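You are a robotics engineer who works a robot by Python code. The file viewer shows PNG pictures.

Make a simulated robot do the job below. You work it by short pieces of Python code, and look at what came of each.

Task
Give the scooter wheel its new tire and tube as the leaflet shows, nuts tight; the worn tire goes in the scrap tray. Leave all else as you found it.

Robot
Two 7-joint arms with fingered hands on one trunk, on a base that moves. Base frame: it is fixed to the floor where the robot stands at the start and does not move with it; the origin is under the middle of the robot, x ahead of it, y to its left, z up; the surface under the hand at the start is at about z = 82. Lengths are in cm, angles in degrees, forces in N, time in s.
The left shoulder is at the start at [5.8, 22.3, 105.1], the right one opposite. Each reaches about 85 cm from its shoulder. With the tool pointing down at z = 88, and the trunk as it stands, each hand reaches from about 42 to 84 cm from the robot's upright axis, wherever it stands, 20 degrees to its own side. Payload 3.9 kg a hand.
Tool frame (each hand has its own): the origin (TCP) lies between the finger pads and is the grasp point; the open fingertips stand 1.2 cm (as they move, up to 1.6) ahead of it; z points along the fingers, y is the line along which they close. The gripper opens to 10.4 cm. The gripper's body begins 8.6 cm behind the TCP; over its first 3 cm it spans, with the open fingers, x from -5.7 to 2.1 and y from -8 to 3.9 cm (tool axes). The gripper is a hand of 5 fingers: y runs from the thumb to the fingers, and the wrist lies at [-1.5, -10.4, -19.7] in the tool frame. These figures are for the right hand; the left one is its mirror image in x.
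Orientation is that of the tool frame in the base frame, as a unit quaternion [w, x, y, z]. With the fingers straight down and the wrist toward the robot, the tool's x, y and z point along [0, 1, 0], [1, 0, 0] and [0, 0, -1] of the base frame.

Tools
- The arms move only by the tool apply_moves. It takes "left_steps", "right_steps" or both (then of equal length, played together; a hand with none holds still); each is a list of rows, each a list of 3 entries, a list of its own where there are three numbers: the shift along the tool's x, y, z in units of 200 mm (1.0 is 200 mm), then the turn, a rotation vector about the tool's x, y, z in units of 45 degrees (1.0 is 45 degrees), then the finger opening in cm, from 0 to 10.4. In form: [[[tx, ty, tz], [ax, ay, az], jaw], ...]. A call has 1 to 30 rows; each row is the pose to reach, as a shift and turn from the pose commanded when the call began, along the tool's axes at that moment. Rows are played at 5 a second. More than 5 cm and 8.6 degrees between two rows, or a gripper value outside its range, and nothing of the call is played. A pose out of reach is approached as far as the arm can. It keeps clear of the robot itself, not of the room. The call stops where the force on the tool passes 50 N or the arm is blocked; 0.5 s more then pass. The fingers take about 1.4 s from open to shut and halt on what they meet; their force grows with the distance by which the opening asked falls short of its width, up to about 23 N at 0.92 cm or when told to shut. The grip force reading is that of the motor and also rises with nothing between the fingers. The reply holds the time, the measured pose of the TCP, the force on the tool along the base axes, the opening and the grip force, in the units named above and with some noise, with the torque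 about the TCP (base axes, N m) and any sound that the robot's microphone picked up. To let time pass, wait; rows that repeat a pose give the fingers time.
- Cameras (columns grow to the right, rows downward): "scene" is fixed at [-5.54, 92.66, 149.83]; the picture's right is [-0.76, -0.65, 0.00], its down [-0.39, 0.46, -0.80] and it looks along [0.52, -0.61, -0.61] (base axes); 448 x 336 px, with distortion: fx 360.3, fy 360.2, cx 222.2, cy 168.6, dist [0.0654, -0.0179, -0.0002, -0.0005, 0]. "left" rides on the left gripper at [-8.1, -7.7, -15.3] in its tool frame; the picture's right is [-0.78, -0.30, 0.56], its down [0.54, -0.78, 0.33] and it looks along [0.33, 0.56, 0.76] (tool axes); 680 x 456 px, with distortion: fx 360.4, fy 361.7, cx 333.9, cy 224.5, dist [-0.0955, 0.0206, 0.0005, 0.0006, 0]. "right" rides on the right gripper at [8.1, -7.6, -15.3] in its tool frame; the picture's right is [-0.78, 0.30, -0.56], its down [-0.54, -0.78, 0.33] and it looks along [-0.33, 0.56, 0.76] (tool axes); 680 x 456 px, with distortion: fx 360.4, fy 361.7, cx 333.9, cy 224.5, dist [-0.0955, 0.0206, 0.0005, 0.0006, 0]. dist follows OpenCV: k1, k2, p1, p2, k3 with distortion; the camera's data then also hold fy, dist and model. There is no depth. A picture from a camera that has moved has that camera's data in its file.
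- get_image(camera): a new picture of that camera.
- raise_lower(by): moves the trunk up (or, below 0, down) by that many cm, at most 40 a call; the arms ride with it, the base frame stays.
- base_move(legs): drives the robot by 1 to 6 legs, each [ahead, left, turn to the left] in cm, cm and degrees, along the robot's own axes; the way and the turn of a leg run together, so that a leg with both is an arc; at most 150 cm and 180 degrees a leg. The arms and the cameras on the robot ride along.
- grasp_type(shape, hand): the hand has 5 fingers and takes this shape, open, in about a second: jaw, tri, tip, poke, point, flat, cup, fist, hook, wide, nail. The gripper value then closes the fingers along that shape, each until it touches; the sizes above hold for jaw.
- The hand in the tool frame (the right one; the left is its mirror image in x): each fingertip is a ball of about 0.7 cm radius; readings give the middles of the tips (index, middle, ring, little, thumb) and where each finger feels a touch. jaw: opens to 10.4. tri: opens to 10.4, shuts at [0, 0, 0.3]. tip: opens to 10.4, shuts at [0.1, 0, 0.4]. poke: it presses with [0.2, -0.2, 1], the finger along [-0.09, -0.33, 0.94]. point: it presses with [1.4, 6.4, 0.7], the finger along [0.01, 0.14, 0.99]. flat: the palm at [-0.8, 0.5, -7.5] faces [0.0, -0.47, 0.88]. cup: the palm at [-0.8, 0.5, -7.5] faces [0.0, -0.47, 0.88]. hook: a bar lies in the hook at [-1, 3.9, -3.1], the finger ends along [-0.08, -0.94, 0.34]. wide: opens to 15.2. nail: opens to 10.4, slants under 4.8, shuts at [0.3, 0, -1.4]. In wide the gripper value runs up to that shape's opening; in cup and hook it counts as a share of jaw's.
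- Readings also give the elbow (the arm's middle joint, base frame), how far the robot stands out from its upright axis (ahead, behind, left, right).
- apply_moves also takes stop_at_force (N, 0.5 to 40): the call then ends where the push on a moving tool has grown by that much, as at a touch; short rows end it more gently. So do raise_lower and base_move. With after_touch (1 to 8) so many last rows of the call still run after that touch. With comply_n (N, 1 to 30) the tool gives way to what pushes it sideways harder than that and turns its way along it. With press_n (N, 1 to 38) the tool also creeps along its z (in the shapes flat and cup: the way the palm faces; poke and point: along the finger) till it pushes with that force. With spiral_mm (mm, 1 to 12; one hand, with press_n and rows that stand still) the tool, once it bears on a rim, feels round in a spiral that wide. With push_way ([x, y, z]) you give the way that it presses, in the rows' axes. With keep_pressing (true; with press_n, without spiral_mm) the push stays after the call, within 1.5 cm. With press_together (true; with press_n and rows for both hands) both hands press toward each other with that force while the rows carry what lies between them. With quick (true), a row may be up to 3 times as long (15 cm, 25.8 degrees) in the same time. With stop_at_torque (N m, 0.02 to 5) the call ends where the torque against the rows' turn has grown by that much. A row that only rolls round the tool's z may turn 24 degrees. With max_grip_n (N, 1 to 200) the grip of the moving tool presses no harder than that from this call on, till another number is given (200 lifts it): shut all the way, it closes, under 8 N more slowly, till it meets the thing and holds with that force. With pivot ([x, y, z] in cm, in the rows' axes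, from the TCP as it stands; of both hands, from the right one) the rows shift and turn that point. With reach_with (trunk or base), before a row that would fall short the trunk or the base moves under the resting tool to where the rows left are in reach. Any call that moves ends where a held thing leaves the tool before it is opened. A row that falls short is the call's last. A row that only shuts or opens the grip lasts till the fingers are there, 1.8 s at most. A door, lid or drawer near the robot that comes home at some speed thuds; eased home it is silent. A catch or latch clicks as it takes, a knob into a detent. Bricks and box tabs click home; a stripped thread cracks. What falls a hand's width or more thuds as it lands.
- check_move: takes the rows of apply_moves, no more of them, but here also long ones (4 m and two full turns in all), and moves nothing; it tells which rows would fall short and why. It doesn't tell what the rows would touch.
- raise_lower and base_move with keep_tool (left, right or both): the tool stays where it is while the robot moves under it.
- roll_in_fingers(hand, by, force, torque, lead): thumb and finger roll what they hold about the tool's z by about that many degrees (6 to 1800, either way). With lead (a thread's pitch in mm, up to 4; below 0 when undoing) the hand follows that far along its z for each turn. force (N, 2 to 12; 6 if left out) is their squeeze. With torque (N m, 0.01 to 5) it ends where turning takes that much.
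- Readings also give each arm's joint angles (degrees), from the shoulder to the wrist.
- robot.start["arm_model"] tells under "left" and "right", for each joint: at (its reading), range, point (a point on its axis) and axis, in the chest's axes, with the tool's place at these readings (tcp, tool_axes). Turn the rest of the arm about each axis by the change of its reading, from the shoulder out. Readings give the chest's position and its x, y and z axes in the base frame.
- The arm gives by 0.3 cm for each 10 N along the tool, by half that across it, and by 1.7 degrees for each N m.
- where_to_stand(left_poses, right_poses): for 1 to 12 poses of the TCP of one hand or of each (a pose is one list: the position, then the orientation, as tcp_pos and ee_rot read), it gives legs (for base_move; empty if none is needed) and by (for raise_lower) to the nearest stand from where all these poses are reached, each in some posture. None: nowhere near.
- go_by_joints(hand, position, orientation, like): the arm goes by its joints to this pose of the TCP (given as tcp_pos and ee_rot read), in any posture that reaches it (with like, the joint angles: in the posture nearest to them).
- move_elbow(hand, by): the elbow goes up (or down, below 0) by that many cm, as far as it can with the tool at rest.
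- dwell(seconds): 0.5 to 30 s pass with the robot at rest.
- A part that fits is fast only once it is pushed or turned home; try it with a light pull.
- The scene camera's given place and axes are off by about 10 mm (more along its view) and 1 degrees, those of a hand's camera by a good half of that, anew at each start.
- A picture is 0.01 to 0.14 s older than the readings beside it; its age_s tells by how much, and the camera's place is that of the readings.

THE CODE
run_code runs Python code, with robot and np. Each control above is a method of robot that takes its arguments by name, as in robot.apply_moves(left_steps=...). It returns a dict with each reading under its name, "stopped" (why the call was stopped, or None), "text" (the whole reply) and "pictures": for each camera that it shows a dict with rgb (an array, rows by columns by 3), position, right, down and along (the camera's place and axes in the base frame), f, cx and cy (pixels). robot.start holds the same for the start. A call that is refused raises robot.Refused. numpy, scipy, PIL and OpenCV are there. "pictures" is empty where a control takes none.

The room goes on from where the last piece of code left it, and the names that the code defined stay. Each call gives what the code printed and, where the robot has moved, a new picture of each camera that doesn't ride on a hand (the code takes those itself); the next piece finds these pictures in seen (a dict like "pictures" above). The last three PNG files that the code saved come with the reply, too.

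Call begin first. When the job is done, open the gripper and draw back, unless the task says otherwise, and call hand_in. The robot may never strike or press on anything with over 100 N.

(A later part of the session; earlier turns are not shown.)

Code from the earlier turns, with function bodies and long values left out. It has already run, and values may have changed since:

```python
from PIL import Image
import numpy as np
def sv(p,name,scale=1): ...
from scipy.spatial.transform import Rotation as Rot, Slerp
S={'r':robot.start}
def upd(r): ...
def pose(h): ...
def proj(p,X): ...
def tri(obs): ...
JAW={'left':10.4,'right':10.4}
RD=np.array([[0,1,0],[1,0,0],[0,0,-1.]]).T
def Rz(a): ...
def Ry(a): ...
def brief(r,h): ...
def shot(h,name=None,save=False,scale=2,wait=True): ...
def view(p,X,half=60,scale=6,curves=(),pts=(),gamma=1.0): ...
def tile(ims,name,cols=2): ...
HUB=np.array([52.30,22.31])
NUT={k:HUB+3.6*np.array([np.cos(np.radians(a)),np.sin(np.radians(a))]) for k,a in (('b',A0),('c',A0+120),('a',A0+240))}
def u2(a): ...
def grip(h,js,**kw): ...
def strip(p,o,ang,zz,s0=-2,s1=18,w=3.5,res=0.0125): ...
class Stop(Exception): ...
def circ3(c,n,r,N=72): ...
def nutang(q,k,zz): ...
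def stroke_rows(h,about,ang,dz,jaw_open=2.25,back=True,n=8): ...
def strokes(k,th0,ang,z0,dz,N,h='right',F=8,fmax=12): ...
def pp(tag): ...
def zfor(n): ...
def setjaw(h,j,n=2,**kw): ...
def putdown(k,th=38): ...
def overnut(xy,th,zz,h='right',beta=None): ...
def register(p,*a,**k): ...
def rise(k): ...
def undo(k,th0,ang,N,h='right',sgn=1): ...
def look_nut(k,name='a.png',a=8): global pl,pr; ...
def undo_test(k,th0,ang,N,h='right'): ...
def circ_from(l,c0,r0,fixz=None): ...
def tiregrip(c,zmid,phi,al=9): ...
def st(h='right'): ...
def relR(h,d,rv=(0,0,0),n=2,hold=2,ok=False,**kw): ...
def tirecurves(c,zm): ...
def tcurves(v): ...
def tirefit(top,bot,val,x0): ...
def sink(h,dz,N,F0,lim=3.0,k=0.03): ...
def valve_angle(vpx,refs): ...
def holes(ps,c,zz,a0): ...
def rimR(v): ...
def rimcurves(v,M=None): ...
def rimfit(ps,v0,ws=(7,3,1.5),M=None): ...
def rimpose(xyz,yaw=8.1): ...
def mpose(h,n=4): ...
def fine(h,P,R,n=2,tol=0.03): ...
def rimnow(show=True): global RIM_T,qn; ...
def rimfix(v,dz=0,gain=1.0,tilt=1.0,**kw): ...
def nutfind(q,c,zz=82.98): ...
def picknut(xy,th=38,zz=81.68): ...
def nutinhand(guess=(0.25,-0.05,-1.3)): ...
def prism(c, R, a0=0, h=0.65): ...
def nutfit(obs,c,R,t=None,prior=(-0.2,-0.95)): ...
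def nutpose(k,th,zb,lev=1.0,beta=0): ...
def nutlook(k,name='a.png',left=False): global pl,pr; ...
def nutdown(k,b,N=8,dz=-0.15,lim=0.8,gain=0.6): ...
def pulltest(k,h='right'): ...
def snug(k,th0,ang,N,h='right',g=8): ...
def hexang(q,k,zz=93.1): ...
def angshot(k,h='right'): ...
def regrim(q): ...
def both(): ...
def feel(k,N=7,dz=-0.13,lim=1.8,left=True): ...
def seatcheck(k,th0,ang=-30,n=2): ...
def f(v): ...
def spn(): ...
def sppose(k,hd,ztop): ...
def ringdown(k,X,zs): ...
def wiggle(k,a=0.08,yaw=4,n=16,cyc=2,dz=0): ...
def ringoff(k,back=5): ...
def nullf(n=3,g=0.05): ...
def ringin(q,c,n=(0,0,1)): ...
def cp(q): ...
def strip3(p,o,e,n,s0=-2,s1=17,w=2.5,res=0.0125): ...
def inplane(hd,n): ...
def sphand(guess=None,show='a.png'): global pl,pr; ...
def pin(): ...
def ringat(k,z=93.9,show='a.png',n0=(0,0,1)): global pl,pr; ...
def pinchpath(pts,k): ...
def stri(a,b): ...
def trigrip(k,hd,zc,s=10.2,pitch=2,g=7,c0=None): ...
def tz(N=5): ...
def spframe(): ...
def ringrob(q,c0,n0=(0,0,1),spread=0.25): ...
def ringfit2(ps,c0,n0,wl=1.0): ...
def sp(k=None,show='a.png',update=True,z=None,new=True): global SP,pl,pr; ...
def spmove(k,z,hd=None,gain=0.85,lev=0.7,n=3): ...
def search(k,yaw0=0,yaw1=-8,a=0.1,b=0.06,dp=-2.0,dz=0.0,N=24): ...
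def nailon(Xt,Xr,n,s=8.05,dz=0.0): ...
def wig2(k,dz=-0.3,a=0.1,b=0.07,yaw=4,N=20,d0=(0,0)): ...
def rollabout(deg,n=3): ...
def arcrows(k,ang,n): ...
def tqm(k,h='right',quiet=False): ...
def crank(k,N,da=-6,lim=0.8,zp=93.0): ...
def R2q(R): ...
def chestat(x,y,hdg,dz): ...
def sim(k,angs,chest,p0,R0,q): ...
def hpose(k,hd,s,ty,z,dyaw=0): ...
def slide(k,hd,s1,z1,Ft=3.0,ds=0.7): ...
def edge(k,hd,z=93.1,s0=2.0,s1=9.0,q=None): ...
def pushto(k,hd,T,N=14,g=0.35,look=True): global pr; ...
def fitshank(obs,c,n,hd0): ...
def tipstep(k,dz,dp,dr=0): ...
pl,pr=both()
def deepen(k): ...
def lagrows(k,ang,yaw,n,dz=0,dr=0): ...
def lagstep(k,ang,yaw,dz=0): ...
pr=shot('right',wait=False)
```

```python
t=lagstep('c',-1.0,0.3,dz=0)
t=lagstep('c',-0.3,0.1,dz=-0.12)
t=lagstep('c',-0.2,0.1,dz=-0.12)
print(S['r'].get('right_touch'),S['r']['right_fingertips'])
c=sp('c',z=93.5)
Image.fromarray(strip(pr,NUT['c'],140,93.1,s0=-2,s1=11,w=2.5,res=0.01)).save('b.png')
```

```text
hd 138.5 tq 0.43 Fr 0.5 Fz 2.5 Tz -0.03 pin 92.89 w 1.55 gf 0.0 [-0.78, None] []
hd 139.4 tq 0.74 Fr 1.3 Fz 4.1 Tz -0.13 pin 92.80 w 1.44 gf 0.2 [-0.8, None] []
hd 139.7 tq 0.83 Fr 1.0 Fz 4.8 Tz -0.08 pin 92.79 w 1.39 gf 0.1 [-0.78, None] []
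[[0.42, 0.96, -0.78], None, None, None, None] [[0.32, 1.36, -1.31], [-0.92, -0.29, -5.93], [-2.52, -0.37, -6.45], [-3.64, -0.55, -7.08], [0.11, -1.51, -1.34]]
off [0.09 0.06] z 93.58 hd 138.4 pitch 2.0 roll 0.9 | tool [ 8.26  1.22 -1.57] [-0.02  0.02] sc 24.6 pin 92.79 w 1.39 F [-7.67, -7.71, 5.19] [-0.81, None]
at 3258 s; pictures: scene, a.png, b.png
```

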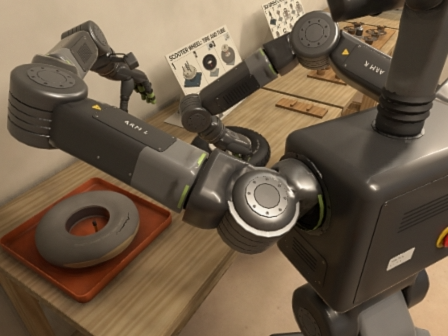

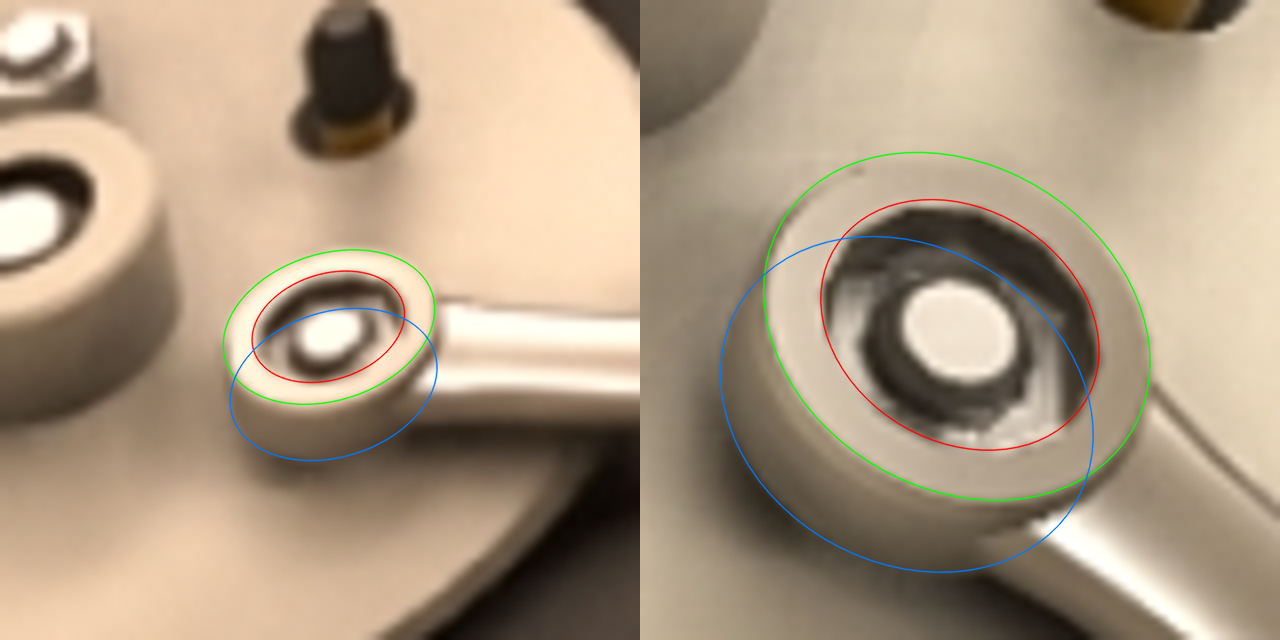

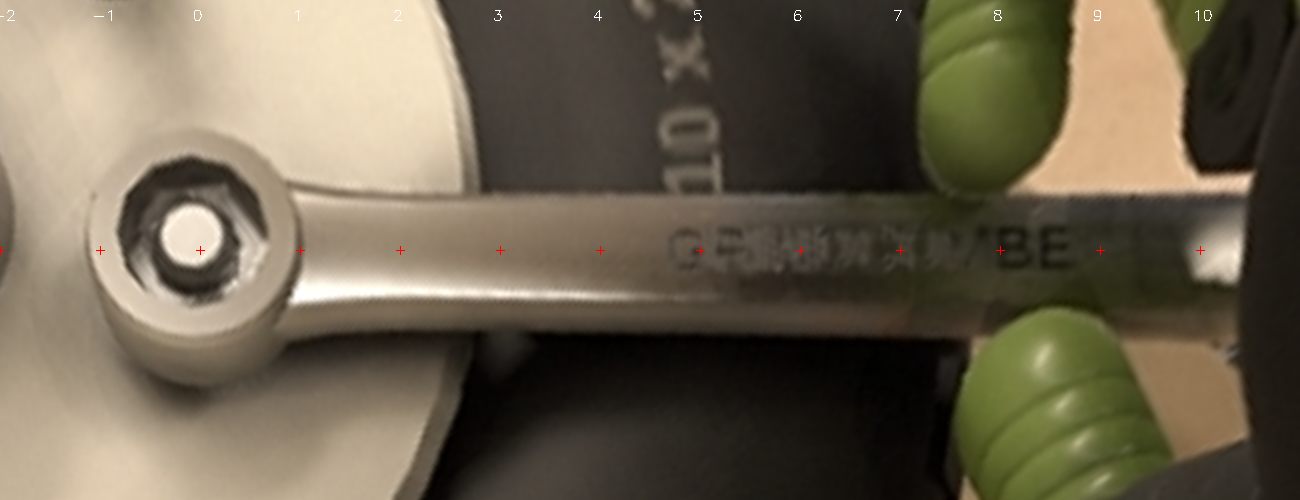

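```python
t=lagstep('c',0.7,0,dz=-0.04)
if t>0.6: t=lagstep('c',0.5,0,dz=0)
r=grip('right',[0,0,0,0],max_grip_n=7); r=upd(robot.dwell(seconds=0.5)); tqm('c'); print(S['r'].get('right_touch'))
```

```text
hd 139.4 tq 0.92 Fr -0.3 Fz 5.3 Tz -0.02 pin 92.79 w 1.39 gf 0.1 [-0.94, None] []
hd 139.6 tq 0.83 Fr 0.9 Fz 5.8 Tz -0.03 pin 92.82 w 1.31 gf 0.0 [-0.92, None] []
right t 3262.2 pos [43.97, 30.69, 91.72] q [0.006, 0.96, -0.281, 0.007] F [-3.5, -4.6, 4.8] T [0.02, -0.01, 0.0] w 1.38 gf 4.8 stop None
   >> left_mean force: [0.05, -0.07, -0.22]
   >> right_mean force: [-3.44, -4.32, 4.57]
   >> right_touch: [[0.21, 0.99, -0.86], -, -, -, -]
   >> right joints allow a turn about the tool's z of: [0.0, -340.0]
   tips [[0.34, 1.49, -1.38], [-0.93, -0.38, -5.52], [-2.49, -0.63, -6.24], [-3.57, -0.68, -6.66], [0.29, -0.95, -1.63]]
hd 137.8 tq 0.47 Fr -0.7 Fz 4.4 Tz -0.04 pin 92.64 w 1.38 gf 4.9 [-0.89, None] []
[[0.2, 1.03, -0.89], None, None, None, None]
at 3263 s; pictures: scene
```

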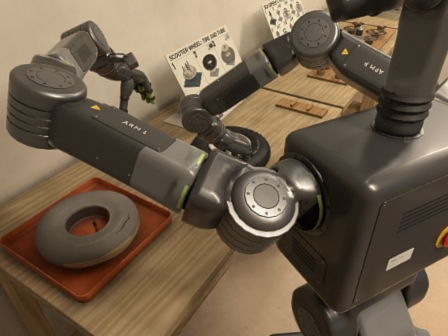

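```python
for i in range(7):
    t=lagstep('c',1.0,0,dz=0)
    tc=S['r'].get('right_touch'); print('    ',tc,S['r']['right_fingertips'][0],S['r']['right_fingertips'][4])
    if (tc and tc[4]) or t<0.15: break
```

```text
hd 138.7 tq 0.34 Fr 0.0 Fz 4.0 Tz -0.04 pin 92.73 w 1.38 gf 7.3 [-0.92, -0.95] []
     [[0.26, 0.98, -0.92], None, None, None, [-0.07, -0.45, -0.95]] [0.34, 1.49, -1.38] [0.23, -1.01, -1.65]
at 3264 s; pictures: scene
```

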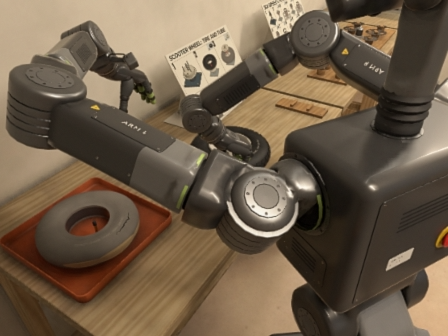

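```python
for i in range(6):
    t=lagstep('c',1.3,0,dz=0.04 if S['r']['right_mean force'][2]>1 else 0)
    hdn=np.degrees(np.arctan2(*(pin()[:2]-NUT['c'])[::-1]))
    if hdn>144.5 or t<-0.1: break
print(S['r'].get('right_touch'),S['r']['right_fingertips'])
c=sp('c',z=93.5); print(edge('c',145,s1=6.5))
```

```text
hd 139.4 tq 0.17 Fr -0.3 Fz 2.5 Tz -0.01 pin 92.68 w 1.34 gf 7.2 [-0.91, -0.79] []
hd 140.2 tq 0.09 Fr -2.2 Fz 1.8 Tz -0.01 pin 92.71 w 1.2 gf 6.9 [-0.87, -0.83] []
hd 141.7 tq 0.05 Fr -0.6 Fz -0.0 Tz -0.02 pin 92.62 w 1.19 gf 3.4 [-0.77, -0.77] []
hd 143.3 tq -0.03 Fr 0.2 Fz -0.7 Tz 0.01 pin 92.58 w 1.19 gf 3.0 [-0.72, -0.89] []
hd 144.3 tq -0.00 Fr 0.1 Fz -0.8 Tz 0.02 pin 92.52 w 1.19 gf 2.6 [-0.84, -0.8] []
hd 145.8 tq -0.01 Fr 0.0 Fz -0.5 Tz -0.02 pin 92.64 w 1.15 gf 2.5 [-0.85, -0.77] []
[[-0.03, 0.94, -0.85], None, None, None, [-0.09, -0.49, -0.77]] [[0.26, 1.39, -1.24], [-0.92, -0.39, -5.36], [-2.47, -0.61, -6.13], [-3.62, -0.65, -6.67], [0.22, -1.09, -1.6]]
off [ 0.01 -0.03] z 93.57 hd 145.1 pitch 1.8 roll 0.7 | tool [ 8.24  0.27 -1.74] [-0.02  0.02] sc 26.0 pin 92.63 w 1.15 F [-0.01, 0.36, -0.22] [-0.76, -0.82]
144.49999999999997
at 3271 s; pictures: scene, a.png
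```

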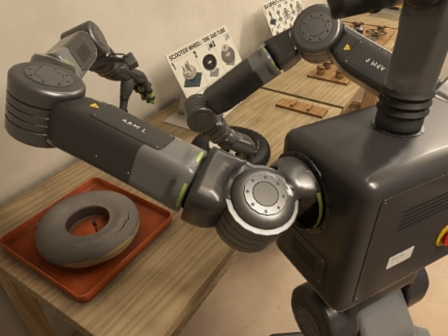

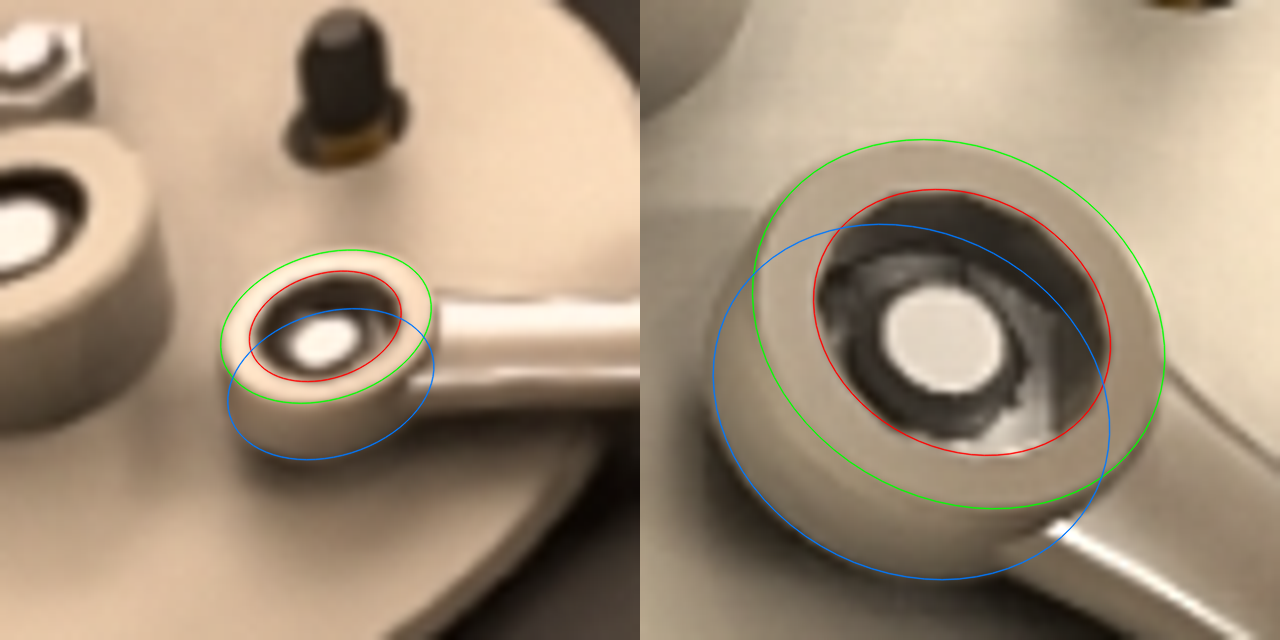

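```python
r=grip('right',[0,0,0,0],max_grip_n=8); r=upd(robot.dwell(seconds=0.8)); tqm('c'); print(S['r'].get('right_touch'),S['r']['right_fingertips'])
```

```text
right t 3271.5 pos [43.21, 29.8, 91.71] q [0.004, 0.96, -0.28, 0.007] F [0.5, -0.3, -0.3] T [0.03, 0.0, 0.02] w 1.15 gf 3.2 stop None
   >> left_mean force: [-0.01, 0.03, -0.09]
   >> right_mean force: [0.44, -0.02, 0.04]
   >> right_touch: [[-0.07, 0.91, -0.81], -, -, -, [-0.02, -0.45, -0.82]]
   >> right joints allow a turn about the tool's z of: [0.0, -360.0]
   tips [[0.28, 1.44, -1.46], [-0.92, -0.39, -5.36], [-2.57, -0.48, -6.22], [-3.62, -0.65, -6.67], [0.22, -1.09, -1.6]]
hd 145.9 tq -0.01 Fr -0.2 Fz -0.0 Tz 0.01 pin 92.63 w 1.15 gf 3.0 [-0.86, -0.8] []
[[-0.01, 0.88, -0.86], None, None, None, [-0.07, -0.52, -0.8]] [[0.28, 1.44, -1.46], [-0.92, -0.39, -5.36], [-2.57, -0.48, -6.22], [-3.62, -0.65, -6.67], [0.22, -1.09, -1.6]]
at 3272 s; pictures: scene
```

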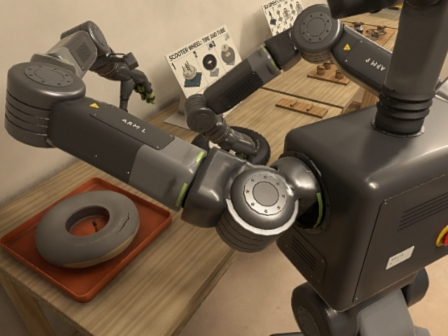

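```python
r=grip('right',[0,0,0,0],max_grip_n=10); r=upd(robot.dwell(seconds=0.8)); tqm('c'); print(S['r'].get('right_touch'),S['r']['right_fingertips'])
```

```text
right t 3273.2 pos [43.2, 29.81, 91.72] q [0.004, 0.96, -0.28, 0.007] F [-0.3, -0.1, 0.2] T [0.01, 0.01, 0.04] w 1.07 gf 4.6 stop None
   >> left_mean force: [-0.23, 0.2, 0.15]
   >> right_mean force: [0.14, 0.04, -0.05]
   >> right_touch: [[-0.08, 0.93, -0.8], -, -, -, [-0.05, -0.49, -0.84]]
   >> right joints allow a turn about the tool's z of: [0.0, -360.0]
   tips [[0.3, 1.36, -1.32], [-0.95, -0.34, -5.58], [-2.45, -0.59, -6.38], [-3.71, -0.64, -6.93], [0.22, -1.09, -1.6]]
hd 145.8 tq 0.02 Fr 0.1 Fz 0.3 Tz -0.02 pin 92.64 w 1.07 gf 4.5 [-0.77, -0.84] []
[[-0.05, 0.89, -0.77], None, None, None, [-0.1, -0.45, -0.84]] [[0.3, 1.36, -1.32], [-0.95, -0.34, -5.58], [-2.45, -0.59, -6.38], [-3.71, -0.64, -6.93], [0.22, -1.09, -1.6]]
at 3274 s; pictures: scene
```

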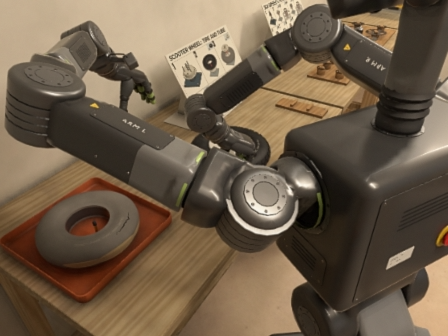

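```python
r=grip('right',[0,0,0,0],max_grip_n=12.5); r=upd(robot.dwell(seconds=0.5)); tqm('c')
def tipstep(k,dz,dp,dr=0):
    t,Fr,e=tqm(k,quiet=True); v=e*(dr+np.clip(Fr*0.04,-.08,.08)*(abs(Fr)>0.6))
    pinchpath([(v[0]*i/3,v[1]*i/3,dz*i/3,(0,1.0,0.2,0.5)[i],dp*i/3) for i in (1,2,3)]+[(v[0],v[1],dz,0.5,dp)]*3,k); tqm(k)
for i in range(2): tipstep('c',-0.18,2.5,-0.02)
c=sp('c',z=94.1)
```

```text
right t 3274.9 pos [43.19, 29.76, 91.7] q [0.004, 0.96, -0.28, 0.007] F [1.6, -1.0, -0.3] T [-0.01, 0.04, 0.02] w 1.07 gf 5.4 stop None
   >> left_mean force: [-0.03, -0.17, -0.06]
   >> right_mean force: [0.71, -0.27, 0.02]
   >> right_touch: [[-0.13, 0.79, -0.77], -, -, -, [-0.15, -0.52, -0.79]]
   >> right joints allow a turn about the tool's z of: [0.0, -360.0]
   tips [[0.34, 1.36, -1.31], [-0.85, -0.3, -5.81], [-2.49, -0.44, -6.54], [-3.72, -0.56, -7.03], [0.22, -1.09, -1.6]]
hd 146.2 tq 0.01 Fr -1.6 Fz -0.1 Tz -0.01 pin 92.62 w 1.07 gf 7.4 [-0.79, -0.81] []
hd 145.8 tq 0.01 Fr 0.5 Fz 0.2 Tz -0.02 pin 92.47 w 0.32 gf 5.9 [-1.19, None] []
hd 145.9 tq 0.03 Fr 0.7 Fz 1.4 Tz -0.02 pin 92.49 w 0.12 gf 5.7 None []
off [0.22 0.45] z 93.52 hd 148.6 pitch 0.3 roll 2.9 | tool [ 8.18 -0.22 -1.57] [0.04 0.05] sc 18.9 pin 92.49 w 0.12 F [-0.7, -0.25, 1.34] None
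at 3279 s; pictures: scene, a.png
```

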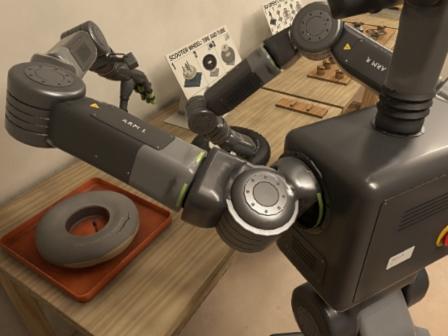

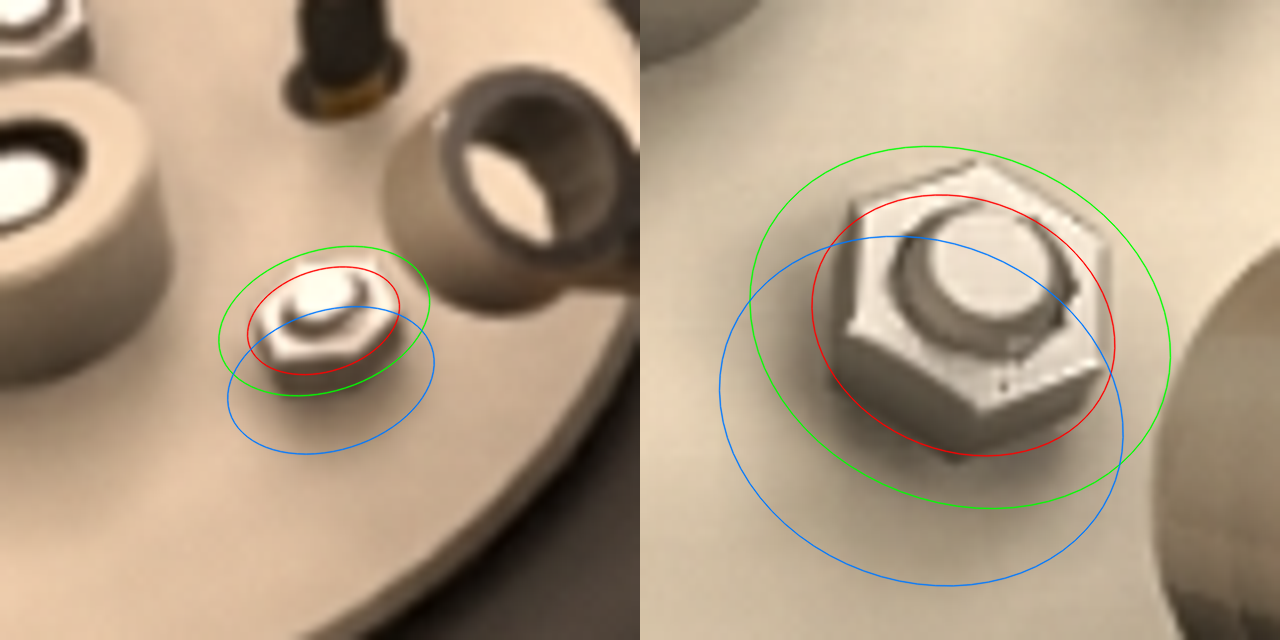

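```python
sv(pr,'a.png',2); sv(pl,'b.png',2)
Image.fromarray(seen['scene']['rgb']).crop((180,90,320,200)).resize((1120,880),Image.BICUBIC).save('c.png')
print(pose('right'),S['r']['right_fingertips'])
```

```text
(array([43.31, 29.73, 91.57]), array([[ 0.843, -0.536,  0.038],
       [-0.535, -0.844, -0.028],
       [ 0.047,  0.003, -0.999]])) [[0.4, 0.67, -1.55], [-0.85, -0.3, -5.81], [-2.52, -0.39, -6.63], [-3.71, -0.45, -7.1], [0.21, -0.52, -1.68]]
at 3279 s; pictures: a.png, b.png, c.png
```

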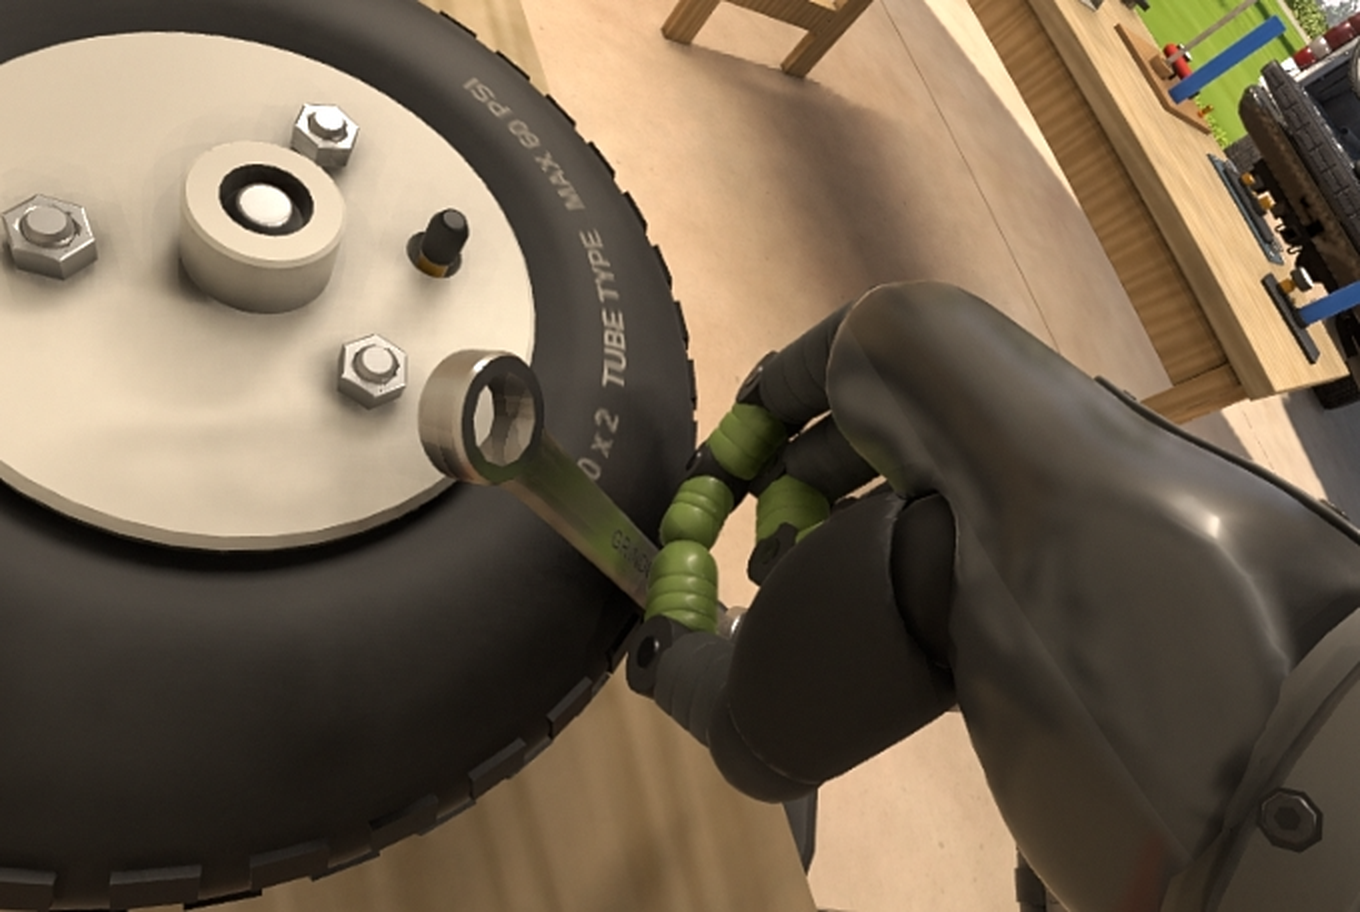

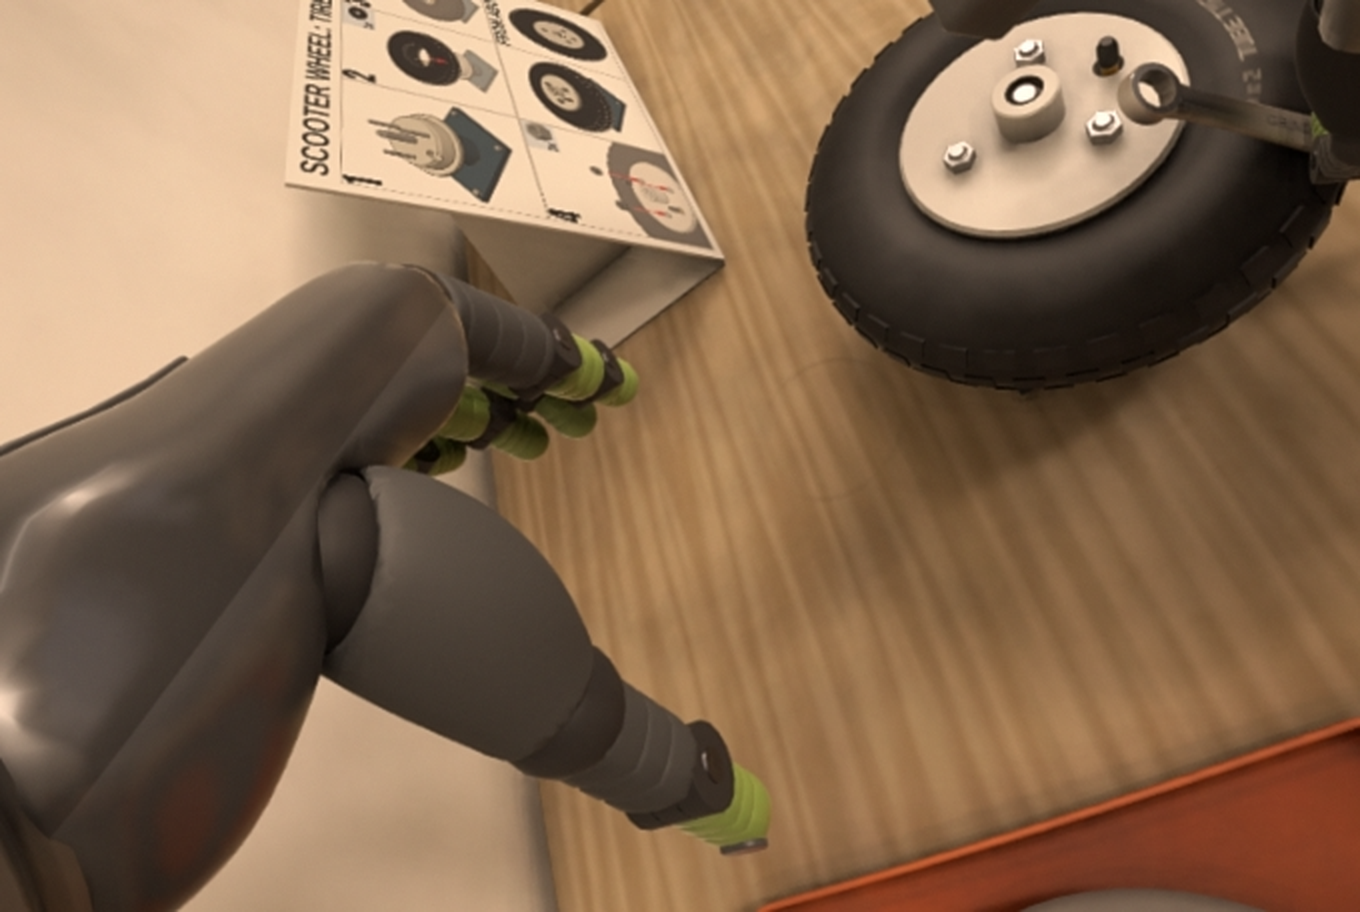

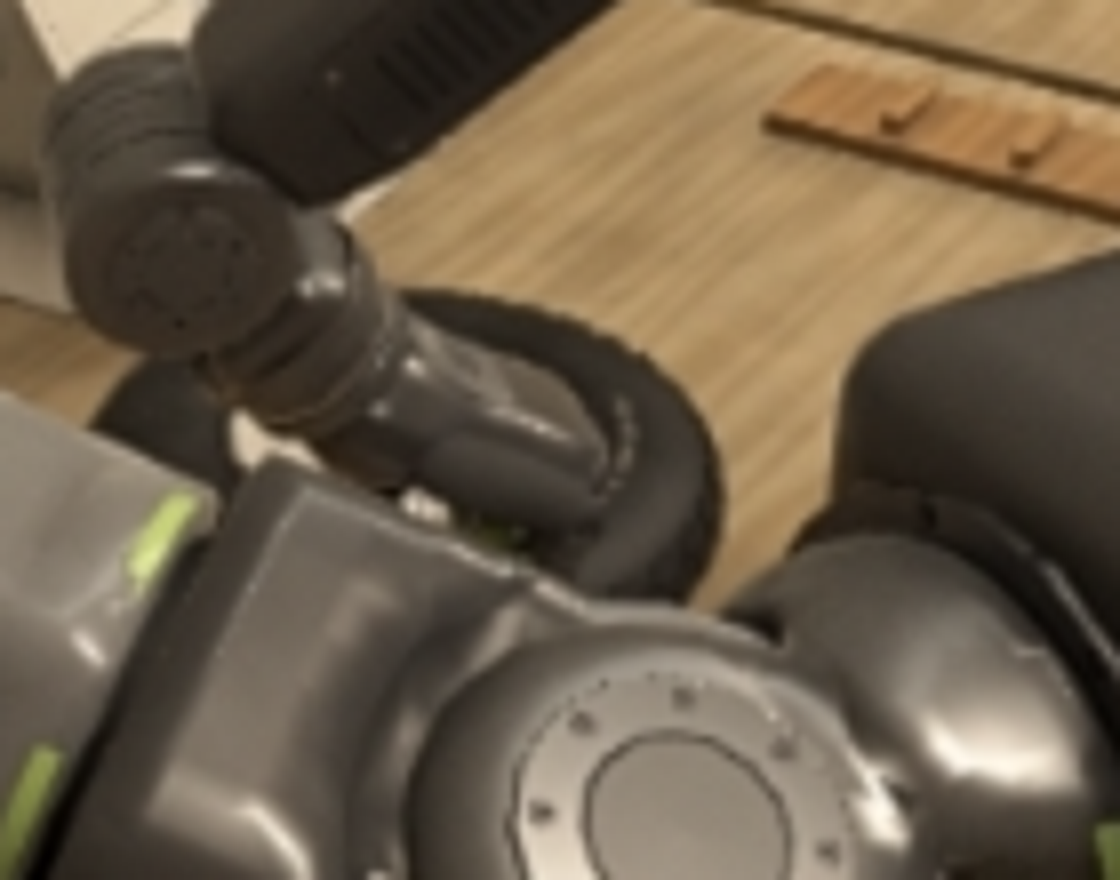

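```python
X,res=tri([(pr,505/2,412/2),(pl,1153/2,87/2)]); print(X,res)
n0=np.r_[np.tan(np.radians(33))*u2(146),1]
c,n,sc_=ringfit2([pl,pr],X,n0); print(c,n,sc_,np.degrees(np.arccos(n[2])),np.linalg.norm(c[:2]-HUB))
tile([view(q,c,half=50,scale=7,curves=[circ3(c,n,0.735),circ3(c,n,1.02),circ3(c-0.9*n,n,1.02)]) for q in (pl,pr)],'a.png')
o=c-0.28*n; e=inplane(146,n); f_=np.cross(n,e)
tile([strip3(q,o,e,n,s0=-2,s1=16,w=2.2,res=0.0125) for q in (pr,pl)],'b.png',cols=1)
p0,R0=pose('right'); tipp=p0+R0@np.array([0.3,0,-0.62]); print('nail',tipp,(tipp-o)@np.c_[e,f_,n])
def pitchrows(ang,n_,piv=np.array([0.3,0,-0.62]),d=np.zeros(3)):
    p0,R0=pose('right'); rows=[]
    for i in range(1,n_+1):
        Q=Ry(ang*i/n_); rows.append([list((piv-Q@piv+R0.T@d*i/n_)/20),[0,ang*i/n_/45,0],float(JAW['right'])])
    return rows
print(robot.check_move(right_steps=pitchrows(30,10))['text'][:250])
```

```text
[49.045 27.905 96.944] [0.05, 0.05]
[48.993 27.98  96.911] [-0.483  0.385  0.787] 23.7559777761291 38.13838637168787 6.5641766099738295
nail [43.54  29.587 92.203] [ 7.169  1.697 -0.172]
right hand would fall short: row 1, 2, 3, 4, 5, 6, 7, 8, 9, 10 (row 1: joint 2, 7 at its end (1 is at the shoulder); short by 0.0 cm and 3.0 degrees; another posture of the arm reaches the last pose; with reach_with the robot looks for a place from w
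at 3279 s; pictures: scene, a.png, b.png
```

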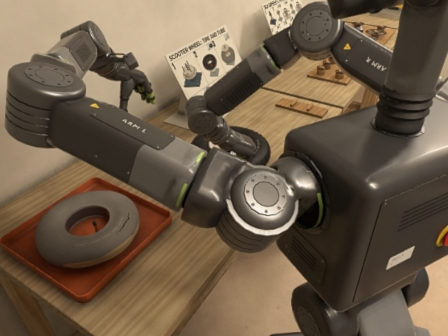

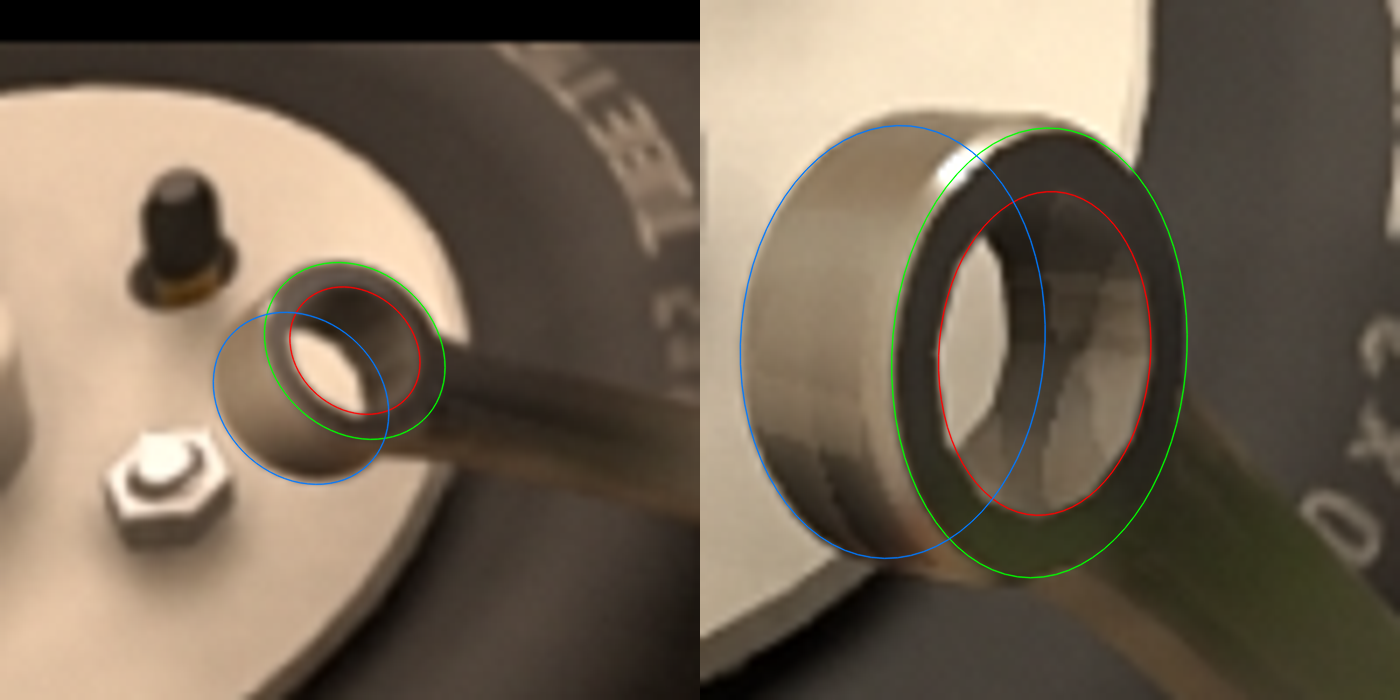

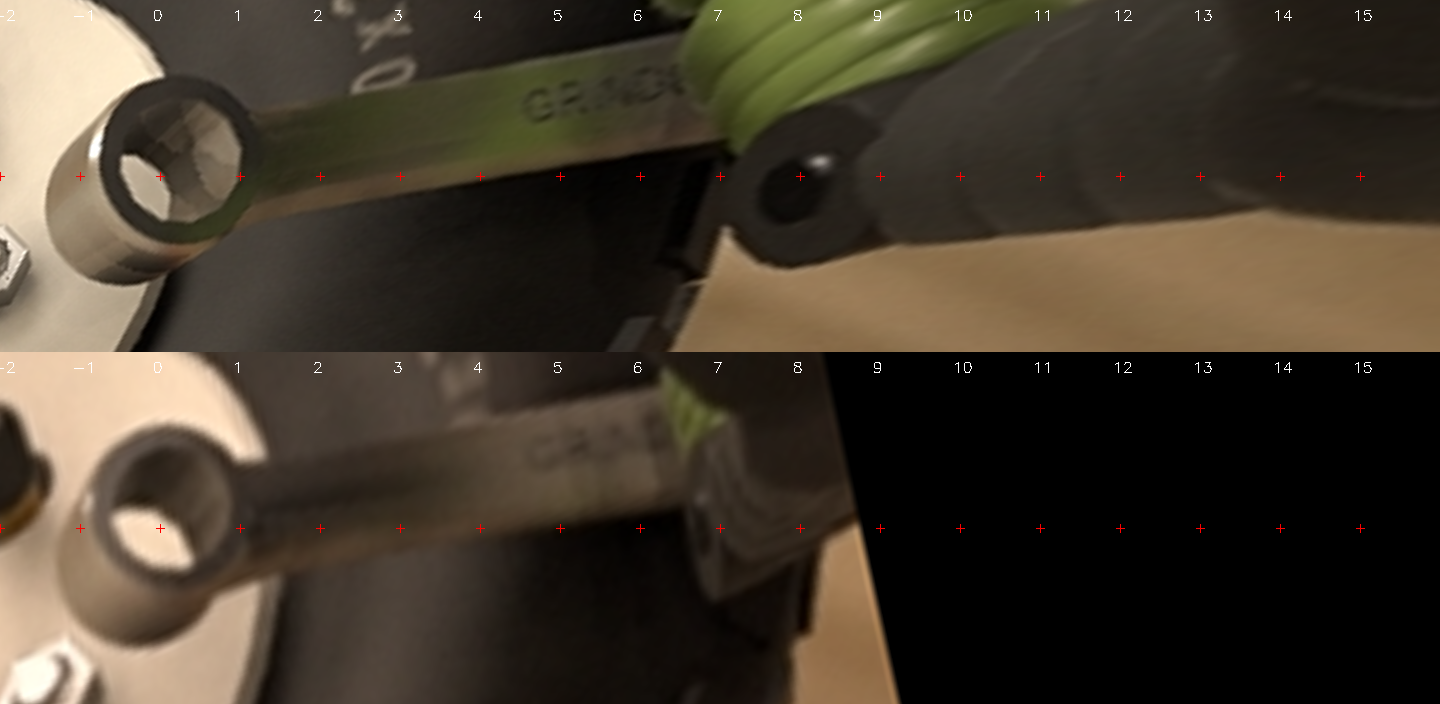

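```python
ee,nn,oo=fitshank([(pr,(4.55,0.82),4.7),(pr,(6.1,1.13),6.27),(pl,(4.6,0.9),4.7),(pl,(6.15,1.2),6.27)],c,n,158)
ff=np.cross(nn,ee); print('nail in shank frame',(tipp-oo)@np.c_[ee,ff,nn],'head',oo+15*ee,nn)
def rotrows(Rt,n_,piv=np.array([0.3,0,-0.62]),d=np.zeros(3)):
    p0,R0=pose('right'); rv=Rot.from_matrix(R0.T@Rt).as_rotvec(); rows=[]
    for i in range(1,n_+1):
        Q=Rot.from_rotvec(rv*i/n_).as_matrix(); rows.append([list((piv-Q@piv+R0.T@d*i/n_)/20),list(np.degrees(rv)*i/n_/45),float(JAW['right'])])
    return rows
RG=np.c_[-ee,np.cross(-nn,-ee),-nn]
print('full',robot.check_move(right_steps=rotrows(RG,12))['text'][:200])
for h_,pt in ((160,0),(160,10),(160,20),(160,30),(170,20),(170,30)):
    print(h_,pt,robot.check_move(right_steps=rotrows(Rz(h_+90)@RD@Ry(pt),10,d=-1.5*ee))['text'][:140])
```

```text
hd 159.6 pitch -36.8 [ 0.022  0.002 -0.008] [ 0.5 -0.3  0.2 -0.1 -0.2  0.5 -0.3  0.5  0.2  0.  -0.1]
nail in shank frame [ 7.372  0.331 -0.15 ] head [37.89  32.069 87.704] [-0.483  0.385  0.786]
full right hand would fall short: row 1, 2, 3, 4, 5, 6, 7, 8, 9, 10, 11, 12 (row 1: joint 2, 7 at its end (1 is at the shoulder); short by 0.0 cm and 3.0 degrees; another posture of the arm reaches the las
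160 0 every row is in reach
right fingertips at the last pose, as now bent (base frame): [[44.4, 28.4, 94.0], [43.5, 29.8, 98.3], [42.1, 30.5, 99.
160 10 right hand would fall short: row 2, 3, 4, 5, 6, 7, 8, 9, 10 (row 2: the arm would meet the robot's body; short by 0.3 cm and 3.0 degrees; an
160 20 right hand would fall short: row 2, 3, 4, 5, 6, 7, 8, 9, 10 (row 2: the arm would meet the robot's body; short by 0.3 cm and 4.0 degrees; an
160 30 right hand would fall short: row 1, 2, 3, 4, 5, 6, 7, 8, 9, 10 (row 1: the arm would meet the robot's body; short by 0.2 cm and 3.0 degrees;
170 20 right hand would fall short: row 2, 3, 4, 5, 6, 7, 8, 9, 10 (row 2: the arm would meet the robot's body; short by 0.3 cm and 6.0 degrees; an
170 30 right hand would fall short: row 1, 2, 3, 4, 5, 6, 7, 8, 9, 10 (row 1: the arm would meet the robot's body; short by 0.2 cm and 4.0 degrees;
at 3279 s; pictures: scene
```

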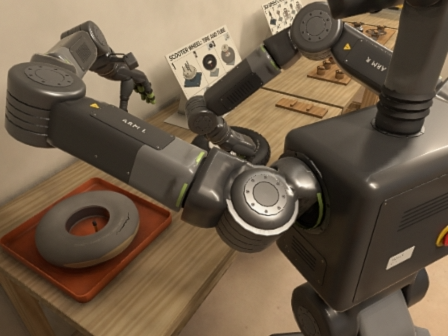

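```python
NAIL=np.array([0.3,0,-0.62])
def nailmove(d,yaw=0,n_=2,hold=3):
    p0,R0=pose('right'); c0=p0+R0@NAIL; rows=[]
    for i in range(1,n_+1):
        Rk=Rz(yaw*i/n_)@R0; pk=c0+np.array(d)*i/n_-Rk@NAIL
        rows.append([list(R0.T@(pk-p0)/20),list(R0.T@np.array([0,0,yaw*i/n_])/45),float(JAW['right'])])
    r=upd(robot.apply_moves(right_steps=rows+[rows[-1]]*hold))
    if r['stopped'] or 'right_mean force' not in r: print([l for l in r['text'].split('\n') if 'reach' in l or 'stopped' in l]); upd(robot.dwell(seconds=0.5))
    F=np.array(S['r']['right_mean force']); p,R=pose('right'); X=p+R@NAIL
    print('nail',X.round(2),'r %.2f'%np.linalg.norm(X[:2]-HUB),'F(e,f,n)',(F@np.c_[ee,ff,nn]).round(1),'w',S['r']['right_gripper_width'],S['r'].get('right_touch')); return F
for i in range(3):
    F=nailmove(-0.08*nn-0.02*ff,yaw=0.5,n_=1)
    if F@nn>4.0: break
pl,pr=both()
tile([strip3(q,oo,ee,nn,s0=-2,s1=10,w=2.2,res=0.0125) for q in (pr,pl)],'b.png',cols=1)
```

```text
nail [43.58 29.57 92.14] r 11.34 F(e,f,n) [-0.4  0.7  1.3] w 0.11 None
nail [43.56 29.51 92.16] r 11.32 F(e,f,n) [-0.2  0.9  1.5] w 0.0 None
nail [43.55 29.57 92.1 ] r 11.37 F(e,f,n) [-0.7  0.8  2. ] w 0.0 None
at 3283 s; pictures: scene, b.png
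```

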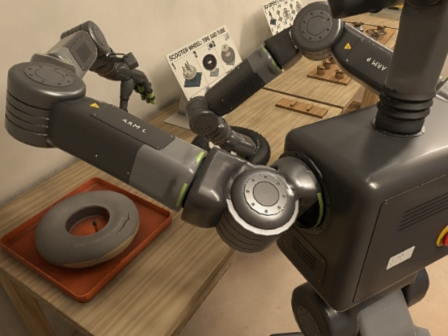

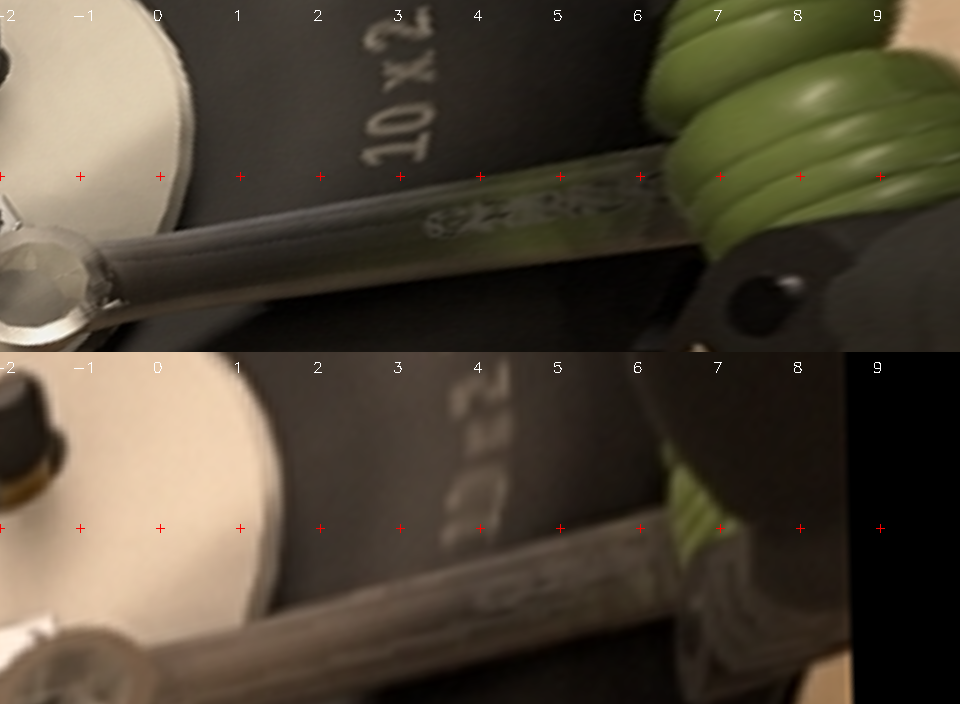

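```python
def refit(a,b,hd,tilt):
    global c,n
    X,res=tri([(pr,*proj(pr,oo+a[0]*ee+a[1]*ff)[0]),(pl,*proj(pl,oo+b[0]*ee+b[1]*ff)[0])]); print(X,res)
    c,n,sc_=ringfit2([pl,pr],X,np.r_[np.tan(np.radians(tilt))*u2(hd),1]); print(c,n,sc_,np.degrees(np.arccos(n[2])))
refit((-1.5,-1.4),(-1.0,-2.2),150,20)
tile([view(q,c,half=50,scale=7,curves=[circ3(c,n,0.735),circ3(c,n,1.02),circ3(c-0.9*n,n,1.02)]) for q in (pl,pr)],'a.png')
o=c-0.28*n; e=inplane(160,n); f_=np.cross(n,e)
tile([strip3(q,o,e,n,s0=-2,s1=12,w=2.2,res=0.0125) for q in (pr,pl)],'b.png',cols=1)
sv(pr,'c.png',2)
```

```text
[50.157 27.373 94.249] [0.01, 0.01]
[50.277 27.362 94.519] [-0.25   0.159  0.955] 20.654322082061423 17.21737948270493
at 3283 s; pictures: a.png, b.png, c.png
```

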